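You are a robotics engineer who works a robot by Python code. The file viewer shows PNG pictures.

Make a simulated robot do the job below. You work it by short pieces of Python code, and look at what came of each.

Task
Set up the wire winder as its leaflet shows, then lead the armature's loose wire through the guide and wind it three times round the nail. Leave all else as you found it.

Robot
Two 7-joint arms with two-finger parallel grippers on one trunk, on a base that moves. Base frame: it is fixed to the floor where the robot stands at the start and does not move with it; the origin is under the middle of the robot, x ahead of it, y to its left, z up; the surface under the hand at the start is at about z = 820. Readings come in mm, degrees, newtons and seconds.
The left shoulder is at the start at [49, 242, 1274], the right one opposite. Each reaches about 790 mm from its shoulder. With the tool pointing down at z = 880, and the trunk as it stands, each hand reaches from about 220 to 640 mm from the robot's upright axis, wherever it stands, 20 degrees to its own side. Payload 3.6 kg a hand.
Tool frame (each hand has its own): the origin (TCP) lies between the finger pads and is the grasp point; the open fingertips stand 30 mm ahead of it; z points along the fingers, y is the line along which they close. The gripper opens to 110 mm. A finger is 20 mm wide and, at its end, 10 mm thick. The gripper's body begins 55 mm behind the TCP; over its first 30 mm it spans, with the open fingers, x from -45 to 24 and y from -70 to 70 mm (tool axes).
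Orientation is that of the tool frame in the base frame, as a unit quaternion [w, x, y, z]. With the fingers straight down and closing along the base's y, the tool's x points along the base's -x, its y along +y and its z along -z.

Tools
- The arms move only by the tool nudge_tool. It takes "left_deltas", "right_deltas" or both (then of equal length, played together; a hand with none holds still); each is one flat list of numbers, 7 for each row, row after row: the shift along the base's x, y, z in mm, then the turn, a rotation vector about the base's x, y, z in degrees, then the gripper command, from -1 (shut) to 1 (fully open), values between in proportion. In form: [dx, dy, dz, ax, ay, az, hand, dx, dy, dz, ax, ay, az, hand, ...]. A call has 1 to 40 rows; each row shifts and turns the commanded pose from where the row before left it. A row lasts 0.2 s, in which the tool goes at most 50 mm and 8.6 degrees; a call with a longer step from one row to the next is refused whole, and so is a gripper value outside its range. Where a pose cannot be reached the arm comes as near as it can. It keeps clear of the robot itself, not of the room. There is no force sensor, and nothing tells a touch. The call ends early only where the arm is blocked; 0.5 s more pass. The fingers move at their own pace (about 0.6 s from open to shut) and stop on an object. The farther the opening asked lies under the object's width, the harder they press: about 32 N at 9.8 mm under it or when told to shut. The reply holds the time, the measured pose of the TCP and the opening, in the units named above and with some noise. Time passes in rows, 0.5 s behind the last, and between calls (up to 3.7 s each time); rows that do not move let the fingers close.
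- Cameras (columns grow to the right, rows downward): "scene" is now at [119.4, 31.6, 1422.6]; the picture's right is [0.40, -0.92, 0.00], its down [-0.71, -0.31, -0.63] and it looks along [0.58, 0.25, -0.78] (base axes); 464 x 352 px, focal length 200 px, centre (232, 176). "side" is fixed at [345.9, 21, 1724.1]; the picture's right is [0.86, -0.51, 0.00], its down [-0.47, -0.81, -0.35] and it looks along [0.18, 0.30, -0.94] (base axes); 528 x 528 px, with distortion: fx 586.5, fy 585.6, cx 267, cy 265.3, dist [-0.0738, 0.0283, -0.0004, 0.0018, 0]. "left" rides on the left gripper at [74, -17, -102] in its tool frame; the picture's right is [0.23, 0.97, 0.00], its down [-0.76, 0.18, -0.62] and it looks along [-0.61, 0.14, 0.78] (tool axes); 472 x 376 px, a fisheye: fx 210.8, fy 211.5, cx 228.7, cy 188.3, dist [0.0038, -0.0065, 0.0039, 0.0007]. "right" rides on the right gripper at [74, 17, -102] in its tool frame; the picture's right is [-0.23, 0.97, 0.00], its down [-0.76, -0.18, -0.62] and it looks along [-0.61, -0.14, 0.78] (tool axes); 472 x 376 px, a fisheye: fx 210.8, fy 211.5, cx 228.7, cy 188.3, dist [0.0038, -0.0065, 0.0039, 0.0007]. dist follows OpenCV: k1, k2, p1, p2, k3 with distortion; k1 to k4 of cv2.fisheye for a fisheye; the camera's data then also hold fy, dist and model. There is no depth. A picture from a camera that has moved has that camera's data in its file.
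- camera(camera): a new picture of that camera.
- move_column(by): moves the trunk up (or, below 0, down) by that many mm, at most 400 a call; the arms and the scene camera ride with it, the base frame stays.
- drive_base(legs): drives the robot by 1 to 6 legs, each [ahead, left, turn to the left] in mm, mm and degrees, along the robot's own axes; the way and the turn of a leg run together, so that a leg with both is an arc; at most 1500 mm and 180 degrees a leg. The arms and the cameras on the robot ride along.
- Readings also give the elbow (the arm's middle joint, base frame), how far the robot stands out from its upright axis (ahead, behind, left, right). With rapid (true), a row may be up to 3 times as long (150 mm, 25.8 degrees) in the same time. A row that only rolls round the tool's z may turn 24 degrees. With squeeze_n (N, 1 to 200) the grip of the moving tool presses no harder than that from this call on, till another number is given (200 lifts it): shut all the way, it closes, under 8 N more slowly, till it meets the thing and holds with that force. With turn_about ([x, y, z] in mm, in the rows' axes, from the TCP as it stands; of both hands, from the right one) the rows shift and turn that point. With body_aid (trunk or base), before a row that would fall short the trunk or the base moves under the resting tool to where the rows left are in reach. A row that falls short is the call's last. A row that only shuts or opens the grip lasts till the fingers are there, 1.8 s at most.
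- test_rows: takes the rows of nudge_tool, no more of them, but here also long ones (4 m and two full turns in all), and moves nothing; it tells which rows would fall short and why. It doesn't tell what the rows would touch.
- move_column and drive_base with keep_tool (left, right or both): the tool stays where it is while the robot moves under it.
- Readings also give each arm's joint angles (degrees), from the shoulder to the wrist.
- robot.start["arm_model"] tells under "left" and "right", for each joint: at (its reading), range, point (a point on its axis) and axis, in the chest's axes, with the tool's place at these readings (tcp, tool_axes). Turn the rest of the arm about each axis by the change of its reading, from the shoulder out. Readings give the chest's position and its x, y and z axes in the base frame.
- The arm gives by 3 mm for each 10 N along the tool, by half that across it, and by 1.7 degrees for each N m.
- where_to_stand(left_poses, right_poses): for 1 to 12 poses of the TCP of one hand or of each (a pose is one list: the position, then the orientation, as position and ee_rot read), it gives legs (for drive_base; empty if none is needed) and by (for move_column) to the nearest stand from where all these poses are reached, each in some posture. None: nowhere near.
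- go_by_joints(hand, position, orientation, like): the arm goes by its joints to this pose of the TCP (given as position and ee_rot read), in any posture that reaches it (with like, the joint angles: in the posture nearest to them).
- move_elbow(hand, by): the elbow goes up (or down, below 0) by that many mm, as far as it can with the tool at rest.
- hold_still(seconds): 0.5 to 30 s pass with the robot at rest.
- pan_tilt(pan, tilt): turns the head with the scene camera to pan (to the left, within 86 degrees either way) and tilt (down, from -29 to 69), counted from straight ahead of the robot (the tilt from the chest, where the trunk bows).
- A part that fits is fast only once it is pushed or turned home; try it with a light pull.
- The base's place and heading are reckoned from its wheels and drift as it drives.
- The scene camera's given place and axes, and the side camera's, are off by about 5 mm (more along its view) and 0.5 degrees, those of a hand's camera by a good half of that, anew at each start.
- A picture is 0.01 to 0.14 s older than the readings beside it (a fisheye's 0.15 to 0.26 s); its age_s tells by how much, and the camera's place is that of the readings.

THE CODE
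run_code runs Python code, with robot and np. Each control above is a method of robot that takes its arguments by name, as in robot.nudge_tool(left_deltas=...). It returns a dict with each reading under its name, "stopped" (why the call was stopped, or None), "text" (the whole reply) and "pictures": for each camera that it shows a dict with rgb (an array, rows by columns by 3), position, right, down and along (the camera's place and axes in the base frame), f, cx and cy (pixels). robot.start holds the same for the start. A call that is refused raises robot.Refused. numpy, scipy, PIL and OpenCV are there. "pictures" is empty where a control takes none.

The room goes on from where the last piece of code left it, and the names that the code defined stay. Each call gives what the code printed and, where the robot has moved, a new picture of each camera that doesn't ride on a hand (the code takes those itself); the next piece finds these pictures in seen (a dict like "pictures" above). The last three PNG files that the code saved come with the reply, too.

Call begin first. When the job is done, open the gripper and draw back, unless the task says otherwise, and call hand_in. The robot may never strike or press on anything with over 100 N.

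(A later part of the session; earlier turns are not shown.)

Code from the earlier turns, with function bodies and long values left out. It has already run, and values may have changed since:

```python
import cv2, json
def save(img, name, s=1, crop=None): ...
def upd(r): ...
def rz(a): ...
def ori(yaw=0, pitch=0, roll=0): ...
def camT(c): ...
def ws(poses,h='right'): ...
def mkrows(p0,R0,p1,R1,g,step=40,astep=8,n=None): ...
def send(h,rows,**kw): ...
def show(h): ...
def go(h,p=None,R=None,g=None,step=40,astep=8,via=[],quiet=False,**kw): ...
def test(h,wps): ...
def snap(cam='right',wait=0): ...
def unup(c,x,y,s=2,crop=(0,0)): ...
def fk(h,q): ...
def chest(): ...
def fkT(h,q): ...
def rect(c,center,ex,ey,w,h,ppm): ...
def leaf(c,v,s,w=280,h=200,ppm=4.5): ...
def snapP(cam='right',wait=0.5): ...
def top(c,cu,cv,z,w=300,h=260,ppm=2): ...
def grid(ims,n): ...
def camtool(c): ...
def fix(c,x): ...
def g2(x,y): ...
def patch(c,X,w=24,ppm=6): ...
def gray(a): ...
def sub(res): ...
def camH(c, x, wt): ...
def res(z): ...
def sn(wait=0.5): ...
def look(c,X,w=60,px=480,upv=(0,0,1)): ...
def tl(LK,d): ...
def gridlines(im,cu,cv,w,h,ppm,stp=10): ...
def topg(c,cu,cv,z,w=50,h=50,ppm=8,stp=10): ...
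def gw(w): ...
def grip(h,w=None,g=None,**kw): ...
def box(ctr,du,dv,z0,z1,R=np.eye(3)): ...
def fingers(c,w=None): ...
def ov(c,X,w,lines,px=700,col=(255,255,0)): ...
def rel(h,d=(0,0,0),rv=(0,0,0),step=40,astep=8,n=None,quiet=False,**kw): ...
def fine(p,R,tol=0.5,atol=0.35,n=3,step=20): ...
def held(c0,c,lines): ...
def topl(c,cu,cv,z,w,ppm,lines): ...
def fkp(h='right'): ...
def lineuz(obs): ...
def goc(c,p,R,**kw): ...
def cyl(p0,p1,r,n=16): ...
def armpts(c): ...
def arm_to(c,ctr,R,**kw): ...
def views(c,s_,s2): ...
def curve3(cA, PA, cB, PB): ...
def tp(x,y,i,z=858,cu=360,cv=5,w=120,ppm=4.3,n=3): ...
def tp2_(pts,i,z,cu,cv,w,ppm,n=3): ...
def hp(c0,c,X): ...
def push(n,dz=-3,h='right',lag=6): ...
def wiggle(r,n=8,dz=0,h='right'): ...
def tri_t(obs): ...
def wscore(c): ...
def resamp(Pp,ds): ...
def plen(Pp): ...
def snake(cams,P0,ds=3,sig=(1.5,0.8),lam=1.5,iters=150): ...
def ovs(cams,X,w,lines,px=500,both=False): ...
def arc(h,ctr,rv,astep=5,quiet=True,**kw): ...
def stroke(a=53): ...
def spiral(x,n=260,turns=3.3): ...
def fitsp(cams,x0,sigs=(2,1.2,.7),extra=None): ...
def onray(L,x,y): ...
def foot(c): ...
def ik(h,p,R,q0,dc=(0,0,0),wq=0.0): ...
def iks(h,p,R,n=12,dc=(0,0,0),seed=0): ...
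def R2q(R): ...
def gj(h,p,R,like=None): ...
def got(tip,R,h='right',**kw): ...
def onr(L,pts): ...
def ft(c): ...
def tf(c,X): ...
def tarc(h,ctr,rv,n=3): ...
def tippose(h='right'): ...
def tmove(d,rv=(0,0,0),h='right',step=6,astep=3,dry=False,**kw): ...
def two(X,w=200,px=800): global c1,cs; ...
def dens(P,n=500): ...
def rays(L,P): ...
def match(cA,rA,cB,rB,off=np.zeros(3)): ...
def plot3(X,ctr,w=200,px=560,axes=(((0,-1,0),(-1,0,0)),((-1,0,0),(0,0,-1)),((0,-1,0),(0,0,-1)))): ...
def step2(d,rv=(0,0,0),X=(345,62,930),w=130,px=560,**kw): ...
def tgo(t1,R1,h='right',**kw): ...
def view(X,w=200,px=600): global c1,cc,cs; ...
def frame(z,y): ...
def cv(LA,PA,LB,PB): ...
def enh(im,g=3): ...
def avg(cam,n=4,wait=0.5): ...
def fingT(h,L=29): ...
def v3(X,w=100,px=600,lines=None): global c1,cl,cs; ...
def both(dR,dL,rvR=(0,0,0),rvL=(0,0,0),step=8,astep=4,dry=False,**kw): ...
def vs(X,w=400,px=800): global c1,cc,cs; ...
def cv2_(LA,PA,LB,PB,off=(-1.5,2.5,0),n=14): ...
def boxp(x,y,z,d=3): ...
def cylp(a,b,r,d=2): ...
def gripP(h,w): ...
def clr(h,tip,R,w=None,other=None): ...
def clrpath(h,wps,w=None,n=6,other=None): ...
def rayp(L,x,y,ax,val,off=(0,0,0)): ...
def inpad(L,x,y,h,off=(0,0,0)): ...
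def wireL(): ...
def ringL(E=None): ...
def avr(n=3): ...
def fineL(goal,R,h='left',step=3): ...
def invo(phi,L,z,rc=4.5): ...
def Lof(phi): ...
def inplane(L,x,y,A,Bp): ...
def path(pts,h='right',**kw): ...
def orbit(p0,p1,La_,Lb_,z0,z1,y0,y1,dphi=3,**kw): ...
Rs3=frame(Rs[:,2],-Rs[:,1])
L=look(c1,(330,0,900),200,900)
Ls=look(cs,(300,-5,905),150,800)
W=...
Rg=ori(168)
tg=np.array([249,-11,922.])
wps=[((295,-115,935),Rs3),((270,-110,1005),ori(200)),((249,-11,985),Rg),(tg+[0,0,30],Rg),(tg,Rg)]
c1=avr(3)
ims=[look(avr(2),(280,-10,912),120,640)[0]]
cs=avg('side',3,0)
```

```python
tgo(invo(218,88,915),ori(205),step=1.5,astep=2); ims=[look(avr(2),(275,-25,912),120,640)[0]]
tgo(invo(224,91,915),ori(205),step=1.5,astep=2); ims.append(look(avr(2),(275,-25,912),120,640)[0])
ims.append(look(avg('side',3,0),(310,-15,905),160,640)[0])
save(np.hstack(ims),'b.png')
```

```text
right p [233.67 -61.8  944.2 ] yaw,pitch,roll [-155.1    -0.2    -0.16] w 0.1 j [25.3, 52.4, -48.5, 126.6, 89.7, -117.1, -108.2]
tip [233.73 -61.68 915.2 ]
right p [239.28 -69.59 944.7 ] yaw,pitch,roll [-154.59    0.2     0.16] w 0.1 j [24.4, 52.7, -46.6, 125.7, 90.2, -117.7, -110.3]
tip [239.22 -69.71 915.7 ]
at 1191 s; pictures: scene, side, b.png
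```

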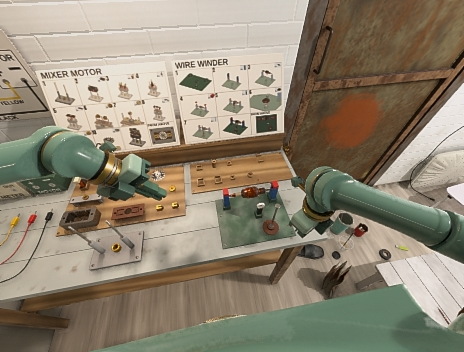

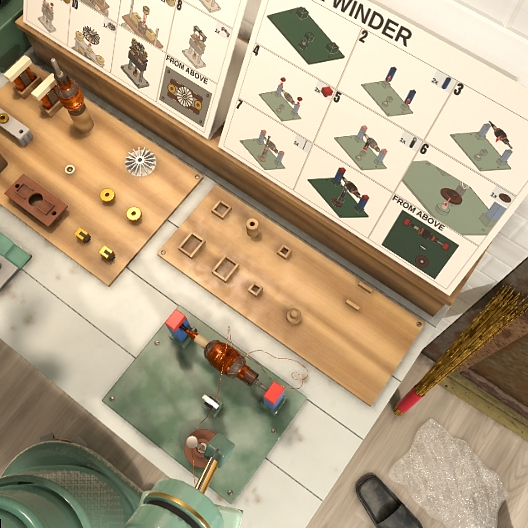

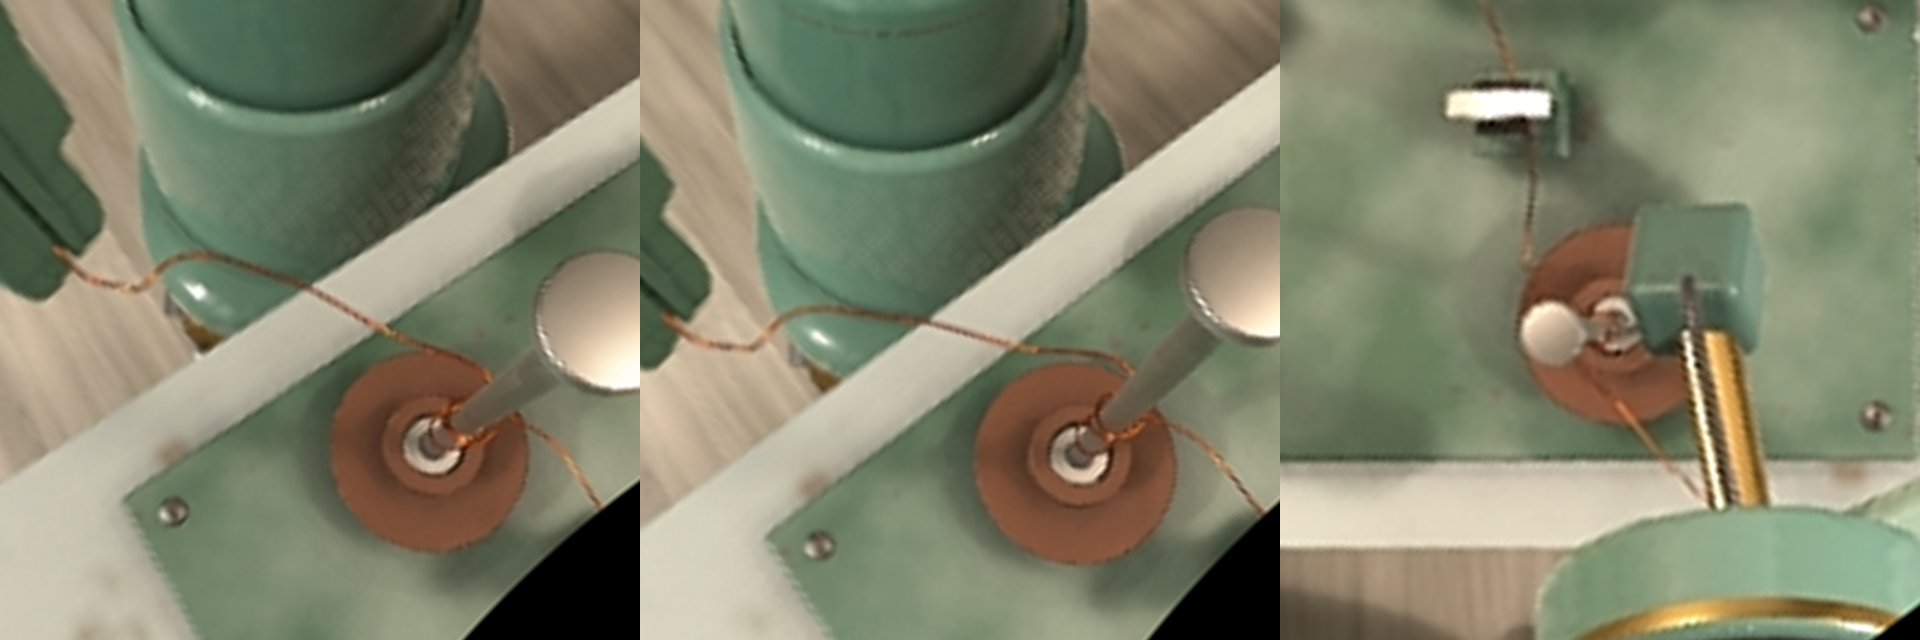

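```python
tgo(invo(224,93,915),ori(205),step=1.5)
orbit(224,196,92,89,915,917,205,185,dphi=2)
grip('right',10,squeeze_n=200)
ims=[look(avr(2),(262,-20,915),130,640)[0]]
grip('right',34); ims.append(look(avr(2),(262,-20,915),130,640)[0])
ims.append(look(avg('side',3,0),(290,-15,905),160,640)[0])
save(np.hstack(ims),'b.png')
```

```text
right p [236.08 -71.5  944.6 ] yaw,pitch,roll [-155.1    -0.24   -0.27] w 0.1 j [23.5, 53.4, -46.0, 126.1, 89.6, -116.2, -110.8]
tip [236.14 -71.33 915.6 ]
right p [218.53 -31.85 944.9 ] yaw,pitch,roll [-174.99    0.11    0.45] w 0.1 j [26.6, 48.3, -52.6, 129.1, 90.0, -122.8, -79.6]
tip [218.5  -32.08 915.9 ] None
width 9.9
width 34.1
at 1198 s; pictures: scene, side, b.png
```

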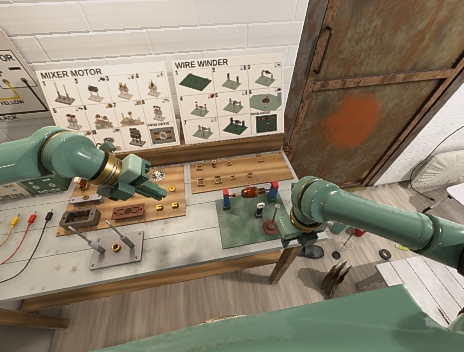

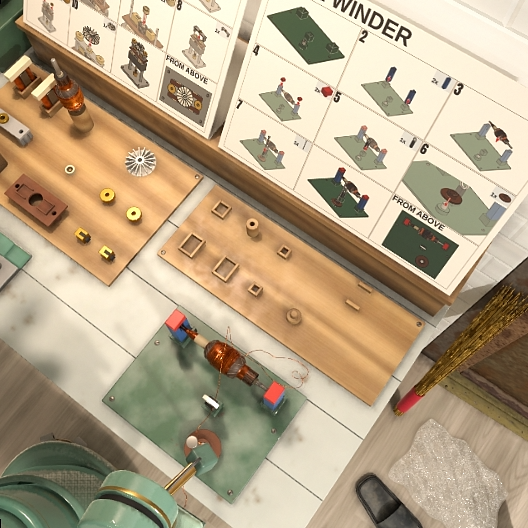

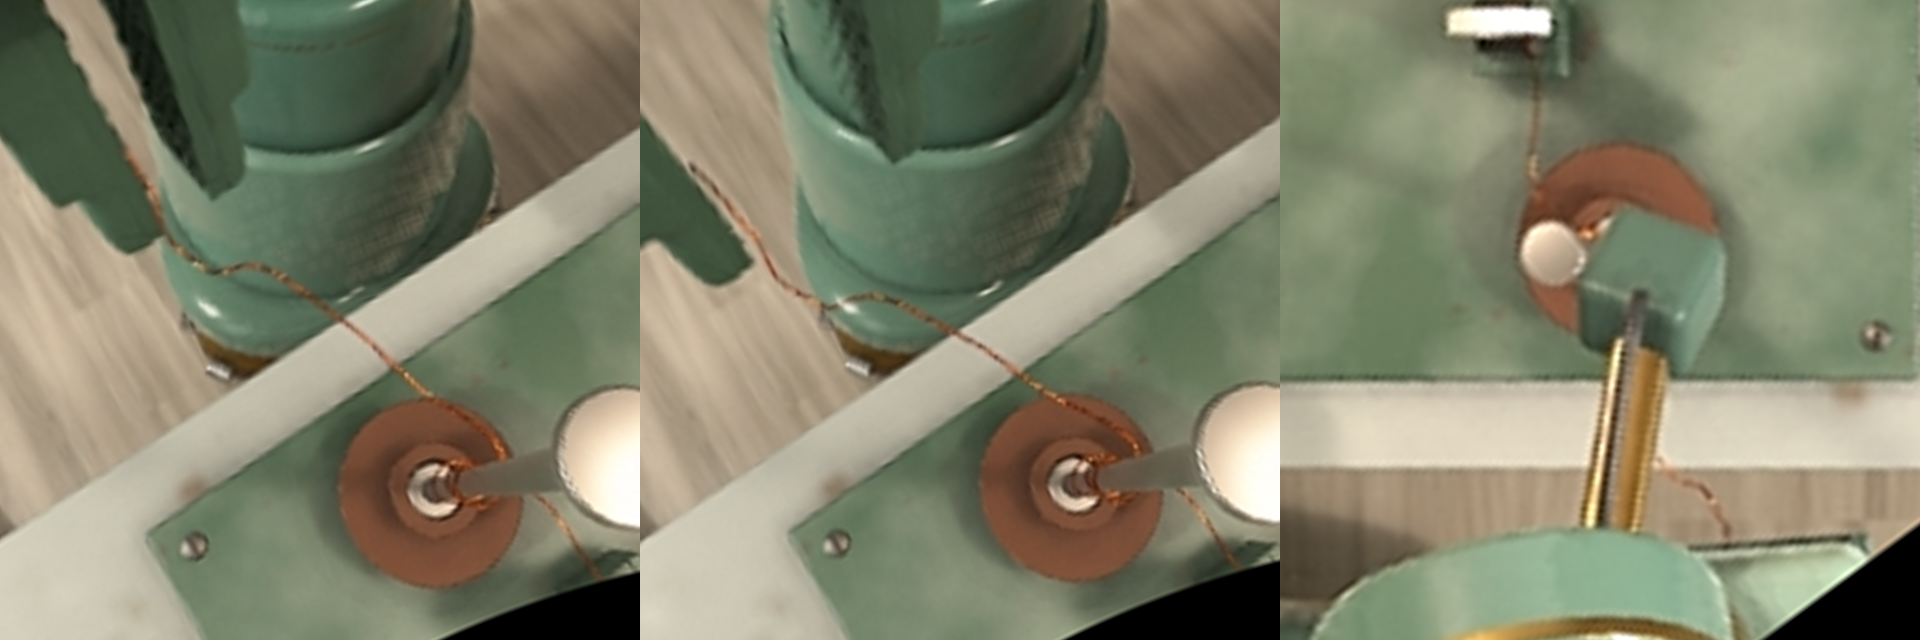

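```python
grip('right',6)
orbit(196,168,89,88,916,917,185,165,dphi=2)
orbit(168,187,88,88,917,917,165,180,dphi=2)
ims=[look(avr(2),(262,-10,915),130,640)[0]]
grip('right',30); ims.append(look(avr(2),(262,-10,915),130,640)[0])
tmove((0,0,35),step=4); ims.append(look(avr(2),(262,-10,915),130,640)[0])
save(np.hstack(ims),'b.png')
```

```text
width 6.1
right p [222.98  13.39 947.2 ] yaw,pitch,roll [164.78   0.01   0.11] w 6.2 j [31.0, 40.7, -57.5, 127.4, 92.2, -128.8, -50.7]
tip [222.96  13.33 918.2 ] None
right p [216.81 -16.9  944.8 ] yaw,pitch,roll [-179.94   -0.18   -0.31] w 6.1 j [27.8, 46.4, -54.4, 129.5, 89.8, -123.7, -72.0]
tip [216.9  -16.74 915.8 ] None
width 29.9
right p [217.15 -16.61 979.8 ] yaw,pitch,roll [-179.94   -0.27   -0.18] w 29.9 j [33.3, 47.8, -54.9, 133.5, 99.4, -129.3, -64.6]
tip [217.29 -16.52 950.8 ]
at 1208 s; pictures: scene, side, b.png
```

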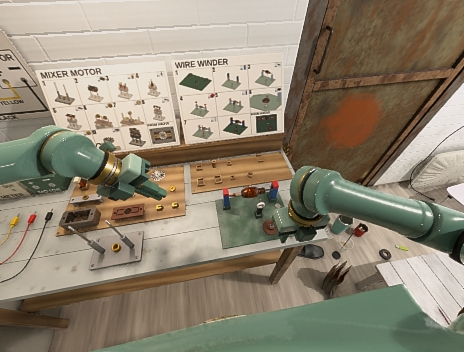

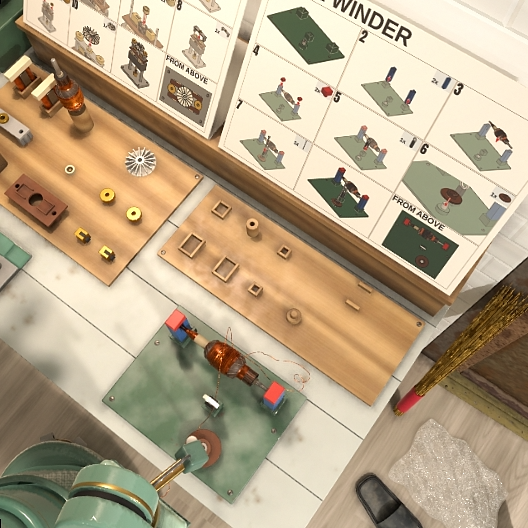

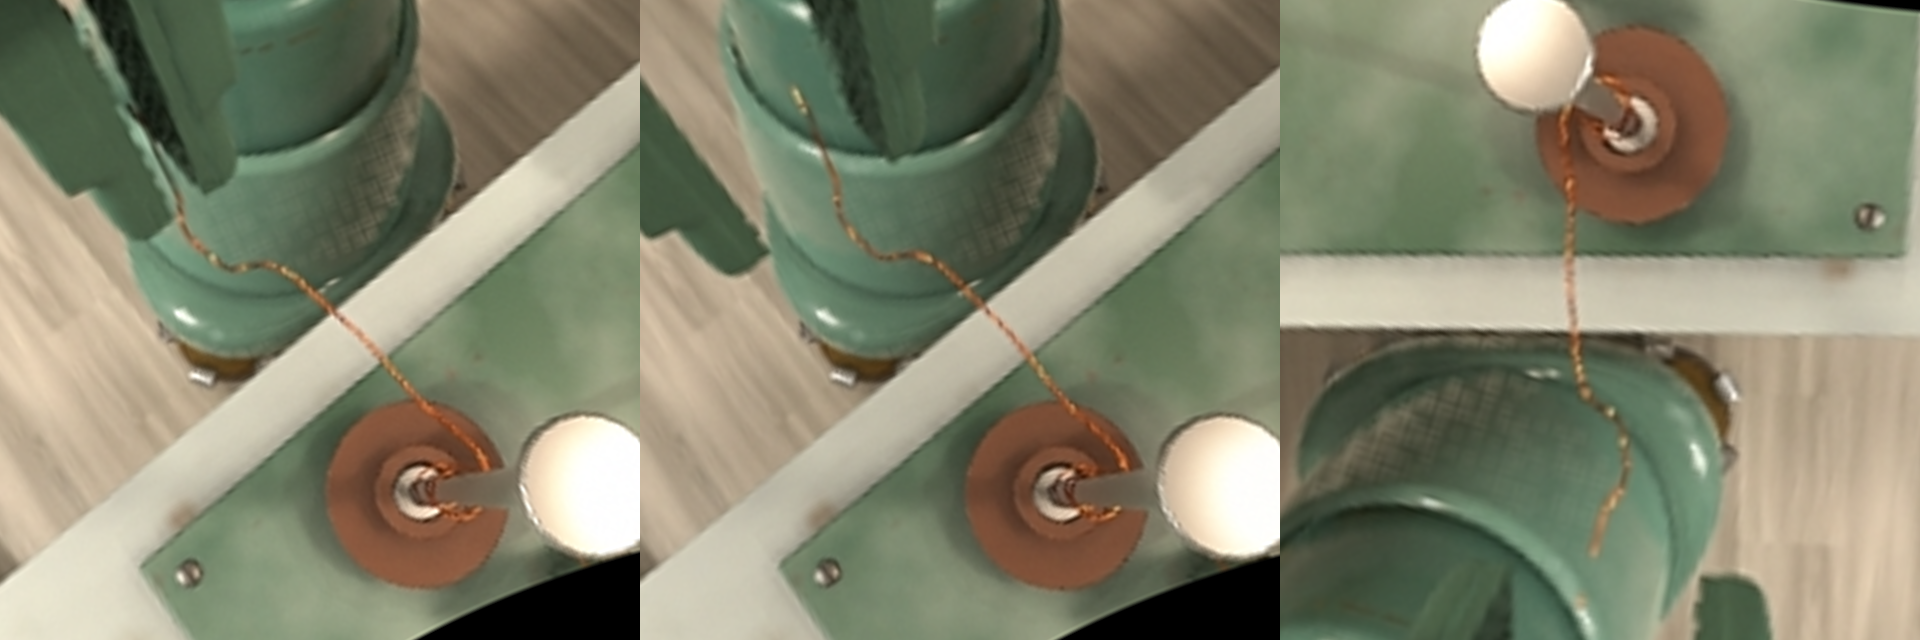

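```python
tmove((8,0,45),step=8); grip('right',4)
wps=[((270,-110,1005),ori(200)),((295,-115,935),Rs3),((292,-66,878),Rs3)]
clrpath('right',wps); test('right',[(np.array(t)-29*R[:,2],R) for t,R in wps])
for t,R in wps:
    r=tgo(t,R,step=9,astep=4)
    if r.get('stopped'): print(r['stopped']); break
c1=avr(8); cs=avg('side',5,0)
L=look(c1,(330,0,900),200,900)
save(np.hstack([look(c1,(306,-10,895),80,900)[0],L[0]]),'b.png')
save(np.hstack([look(cs,(295,-5,905),190,800)[0],look(cs,(400,10,890),330,800)[0]]),'a.png')
```

```text
right p [ 224.98  -17.09 1025.9 ] yaw,pitch,roll [-179.94   -0.18   -0.31] w 29.9 j [44.1, 49.4, -57.3, 135.9, 111.7, -132.8, -57.5]
tip [225.07 -16.93 996.9 ]
width 4.1
[ 270. -110. 1005.] {'nail': 59, 'disc': 151, 'guide': 153, 'arm': 187, 'posts': 158, 'table': 172, 'hand': 247}
[ 295. -115.  935.] {'nail': 83, 'disc': 114, 'guide': 136, 'arm': 137, 'posts': 115, 'table': 96, 'hand': 337}
[292. -66. 878.] {'nail': 47, 'disc': 40, 'guide': 87, 'arm': 118, 'posts': 106, 'table': 26, 'hand': 379}
every row is in reach
right p [ 272.45 -108.25 1033.  ] yaw,pitch,roll [-159.98    0.34    0.24] w 4.1 j [35.5, 58.7, -39.7, 126.3, 113.2, -129.2, -101.1]
tip [ 272.33 -108.42 1004.  ]
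right p [ 289.64 -141.56  946.6 ] yaw,pitch,roll [174.19  -2.79 -65.39] w 4.1 j [2.2, 43.2, -0.9, 82.6, 141.1, -102.0, -156.9]
tip [ 292.89 -115.39  934.54]
right p [290.32 -93.44 889.3 ] yaw,pitch,roll [174.83  -2.16 -64.95] w 4.1 j [3.8, 32.2, -1.8, 78.2, 129.9, -101.7, -159.8]
tip [293.15 -67.31 877.03]
at 1220 s; pictures: scene, side, b.png, a.png
```

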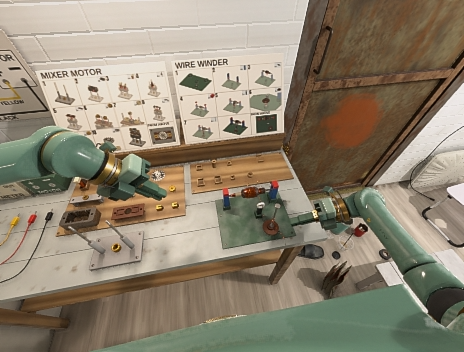

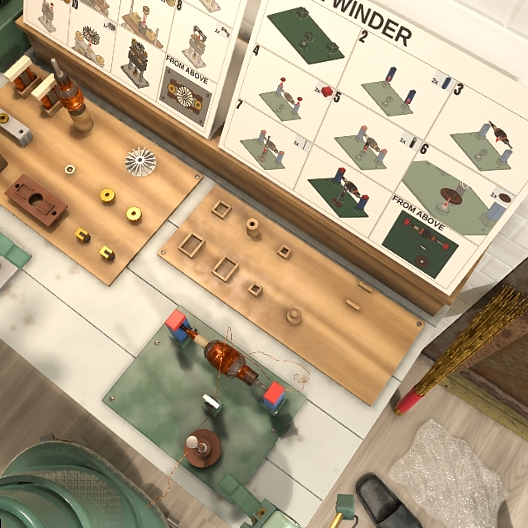

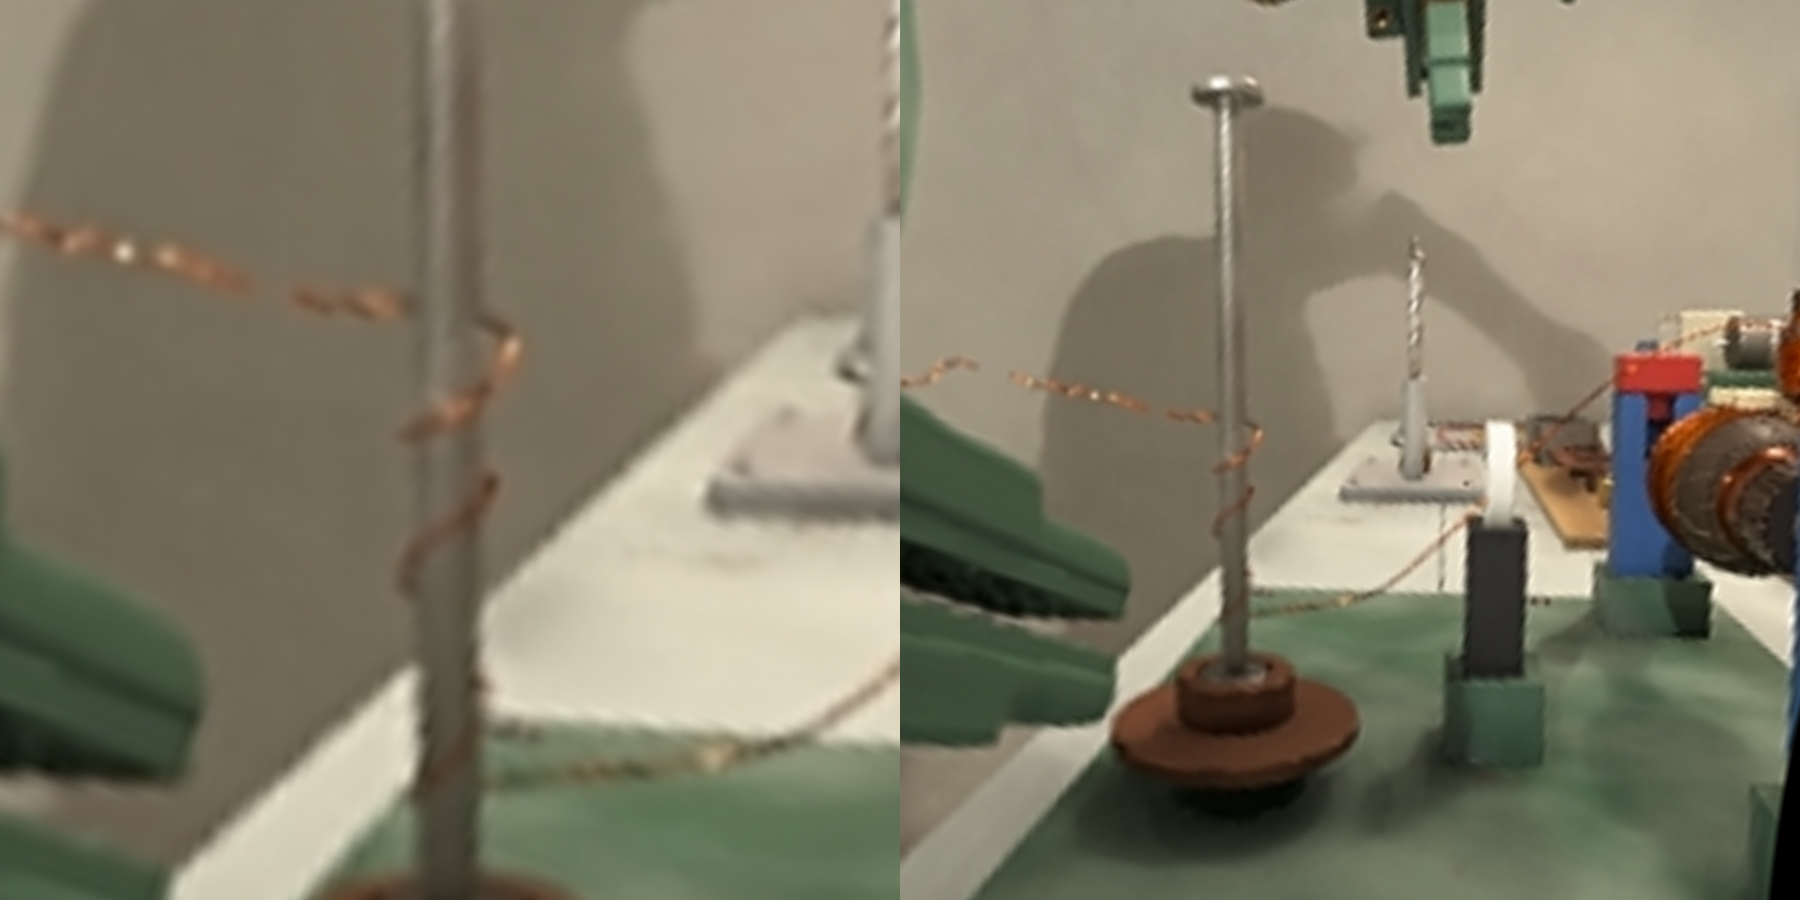

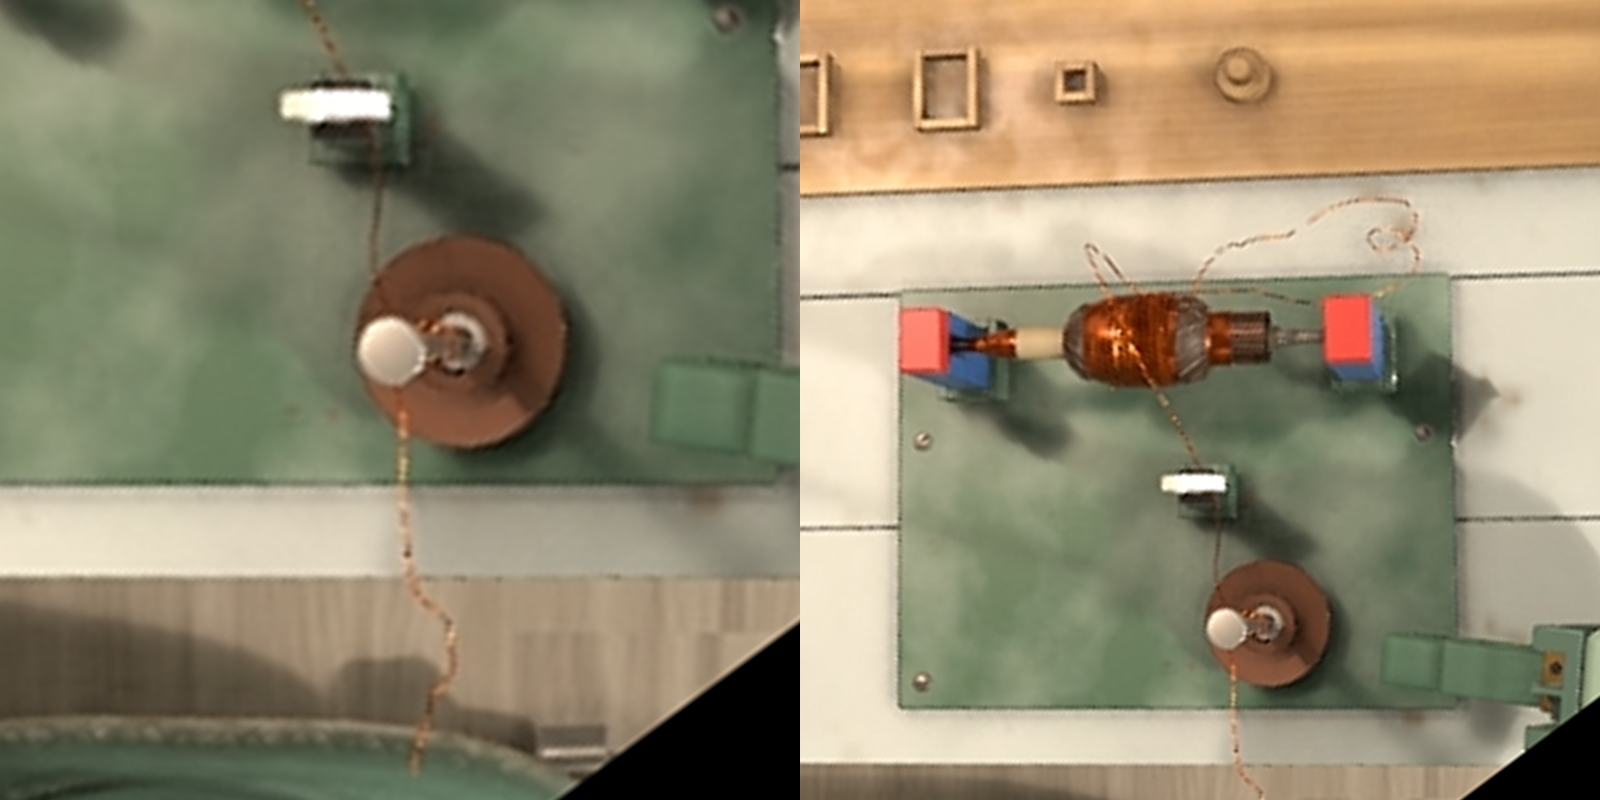

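```python
print('nail top',rayp(L,326,77,1,-10.3),'ring top',rayp(L,600,421,1,18.4))
wps=[((295,-115,935),Rs3),((270,-120,1005),ori(200)),((225,-85,975),ori(120))]
clrpath('right',wps); test('right',[(np.array(t)-29*R[:,2],R) for t,R in wps])
for t,R in wps:
    r=tgo(t,R,step=9,astep=4)
    if r.get('stopped'): print(r['stopped']); break
c1=avr(8); save(np.hstack([look(c1,(355,15,888),70,700)[0],look(c1,(350,10,890),220,700)[0]]),'b.png')
tgo((250,-200,1030),ori(160),step=12,astep=5)
grip('right',g=1,squeeze_n=200)
tmove((-60,30,40),h='left',step=12); grip('left',g=1,squeeze_n=200)
upd(robot.hold_still(seconds=5))
cs=avg('side',4)
s0=robot.start['pictures']['side']['rgb']
save(cv2.resize(np.hstack([s0,cs['rgb']]),None,fx=1.8,fy=1.8,interpolation=cv2.INTER_CUBIC),'a.png')
```

```text
nail top [305.66 -10.3  977.59] ring top [363.93  18.4  905.31]
[ 295. -115.  935.] {'nail': 56, 'disc': 52, 'guide': 93, 'arm': 117, 'posts': 104, 'table': 36, 'hand': 383}
[ 270. -120. 1005.] {'nail': 89, 'disc': 125, 'guide': 140, 'arm': 145, 'posts': 121, 'table': 113, 'hand': 326}
[225. -85. 975.] {'nail': 84, 'disc': 145, 'guide': 166, 'arm': 189, 'posts': 161, 'table': 149, 'hand': 306}
every row is in reach
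right p [ 291.65 -139.37  949.6 ] yaw,pitch,roll [174.67  -2.2  -64.95] w 4.1 j [2.7, 41.4, 1.0, 83.2, 139.8, -105.3, -153.3]
tip [ 294.56 -113.26  937.33]
right p [ 269.08 -120.61 1032.2 ] yaw,pitch,roll [-159.57   -0.08   -0.21] w 4.1 j [30.8, 59.5, -34.2, 126.4, 112.8, -129.2, -104.5]
tip [ 269.08 -120.49 1003.2 ]
right p [ 224.76  -85.72 1004.9 ] yaw,pitch,roll [119.9   -0.04   0.11] w 4.1 j [31.5, 61.4, -46.5, 134.5, 103.0, -120.4, -18.3]
tip [224.72 -85.76 975.9 ]
right p [ 249.35 -200.21 1059.4 ] yaw,pitch,roll [159.96   0.23  -0.01] w 4.1 j [23.3, 80.2, -27.4, 126.0, 113.8, -109.1, -85.1]
tip [ 249.24 -200.16 1030.4 ]
width 109.6
left p [ 288.46  340.06 1105.  ] yaw,pitch,roll [-177.86   -2.65   33.45] w 6.2 j [93.3, 63.3, -99.8, 127.9, -98.9, 59.6, 44.9]
tip [ 290.17  324.12 1080.83]
width 109.6
at 1243 s; pictures: scene, side, b.png, a.png
```

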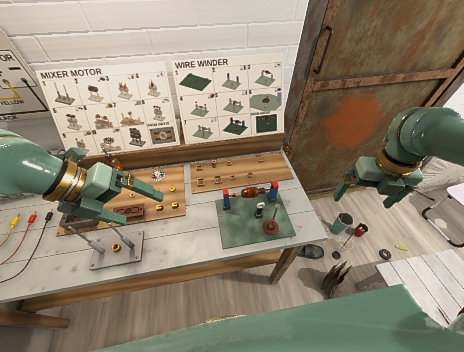

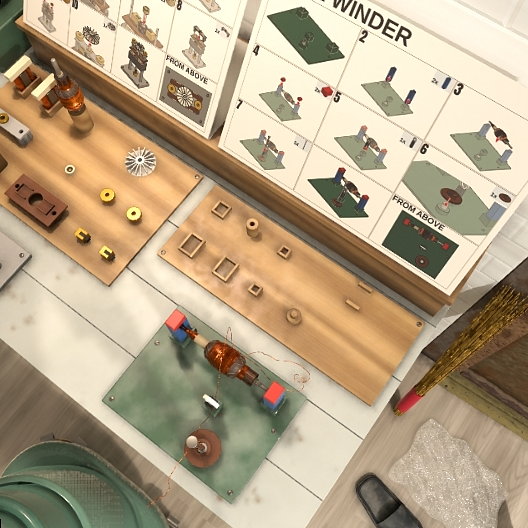

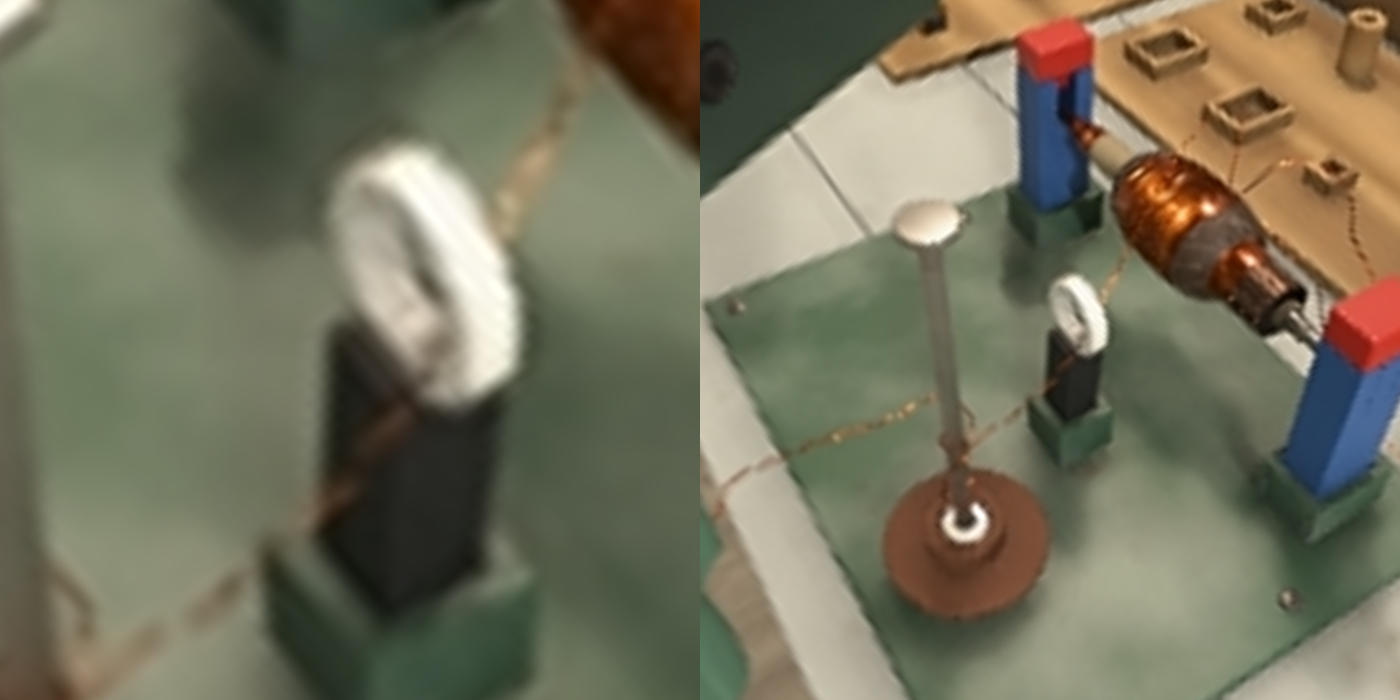

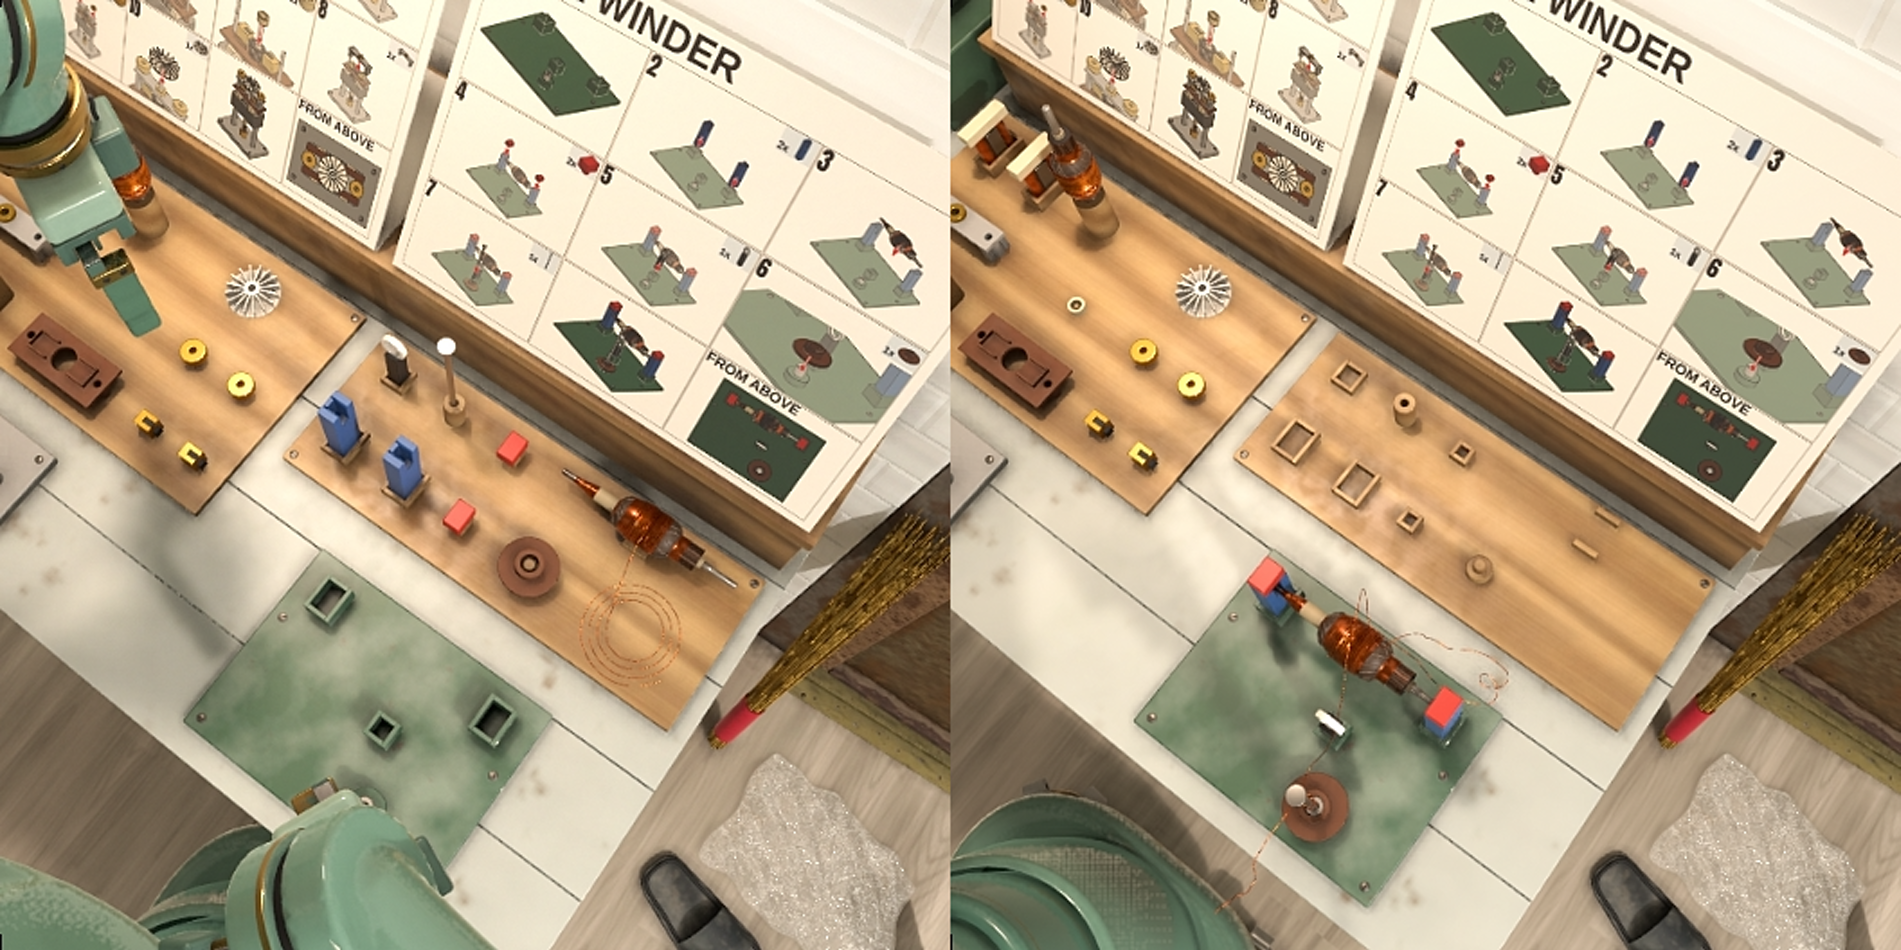

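Request:
hand_in()

```text
Handed in.
```

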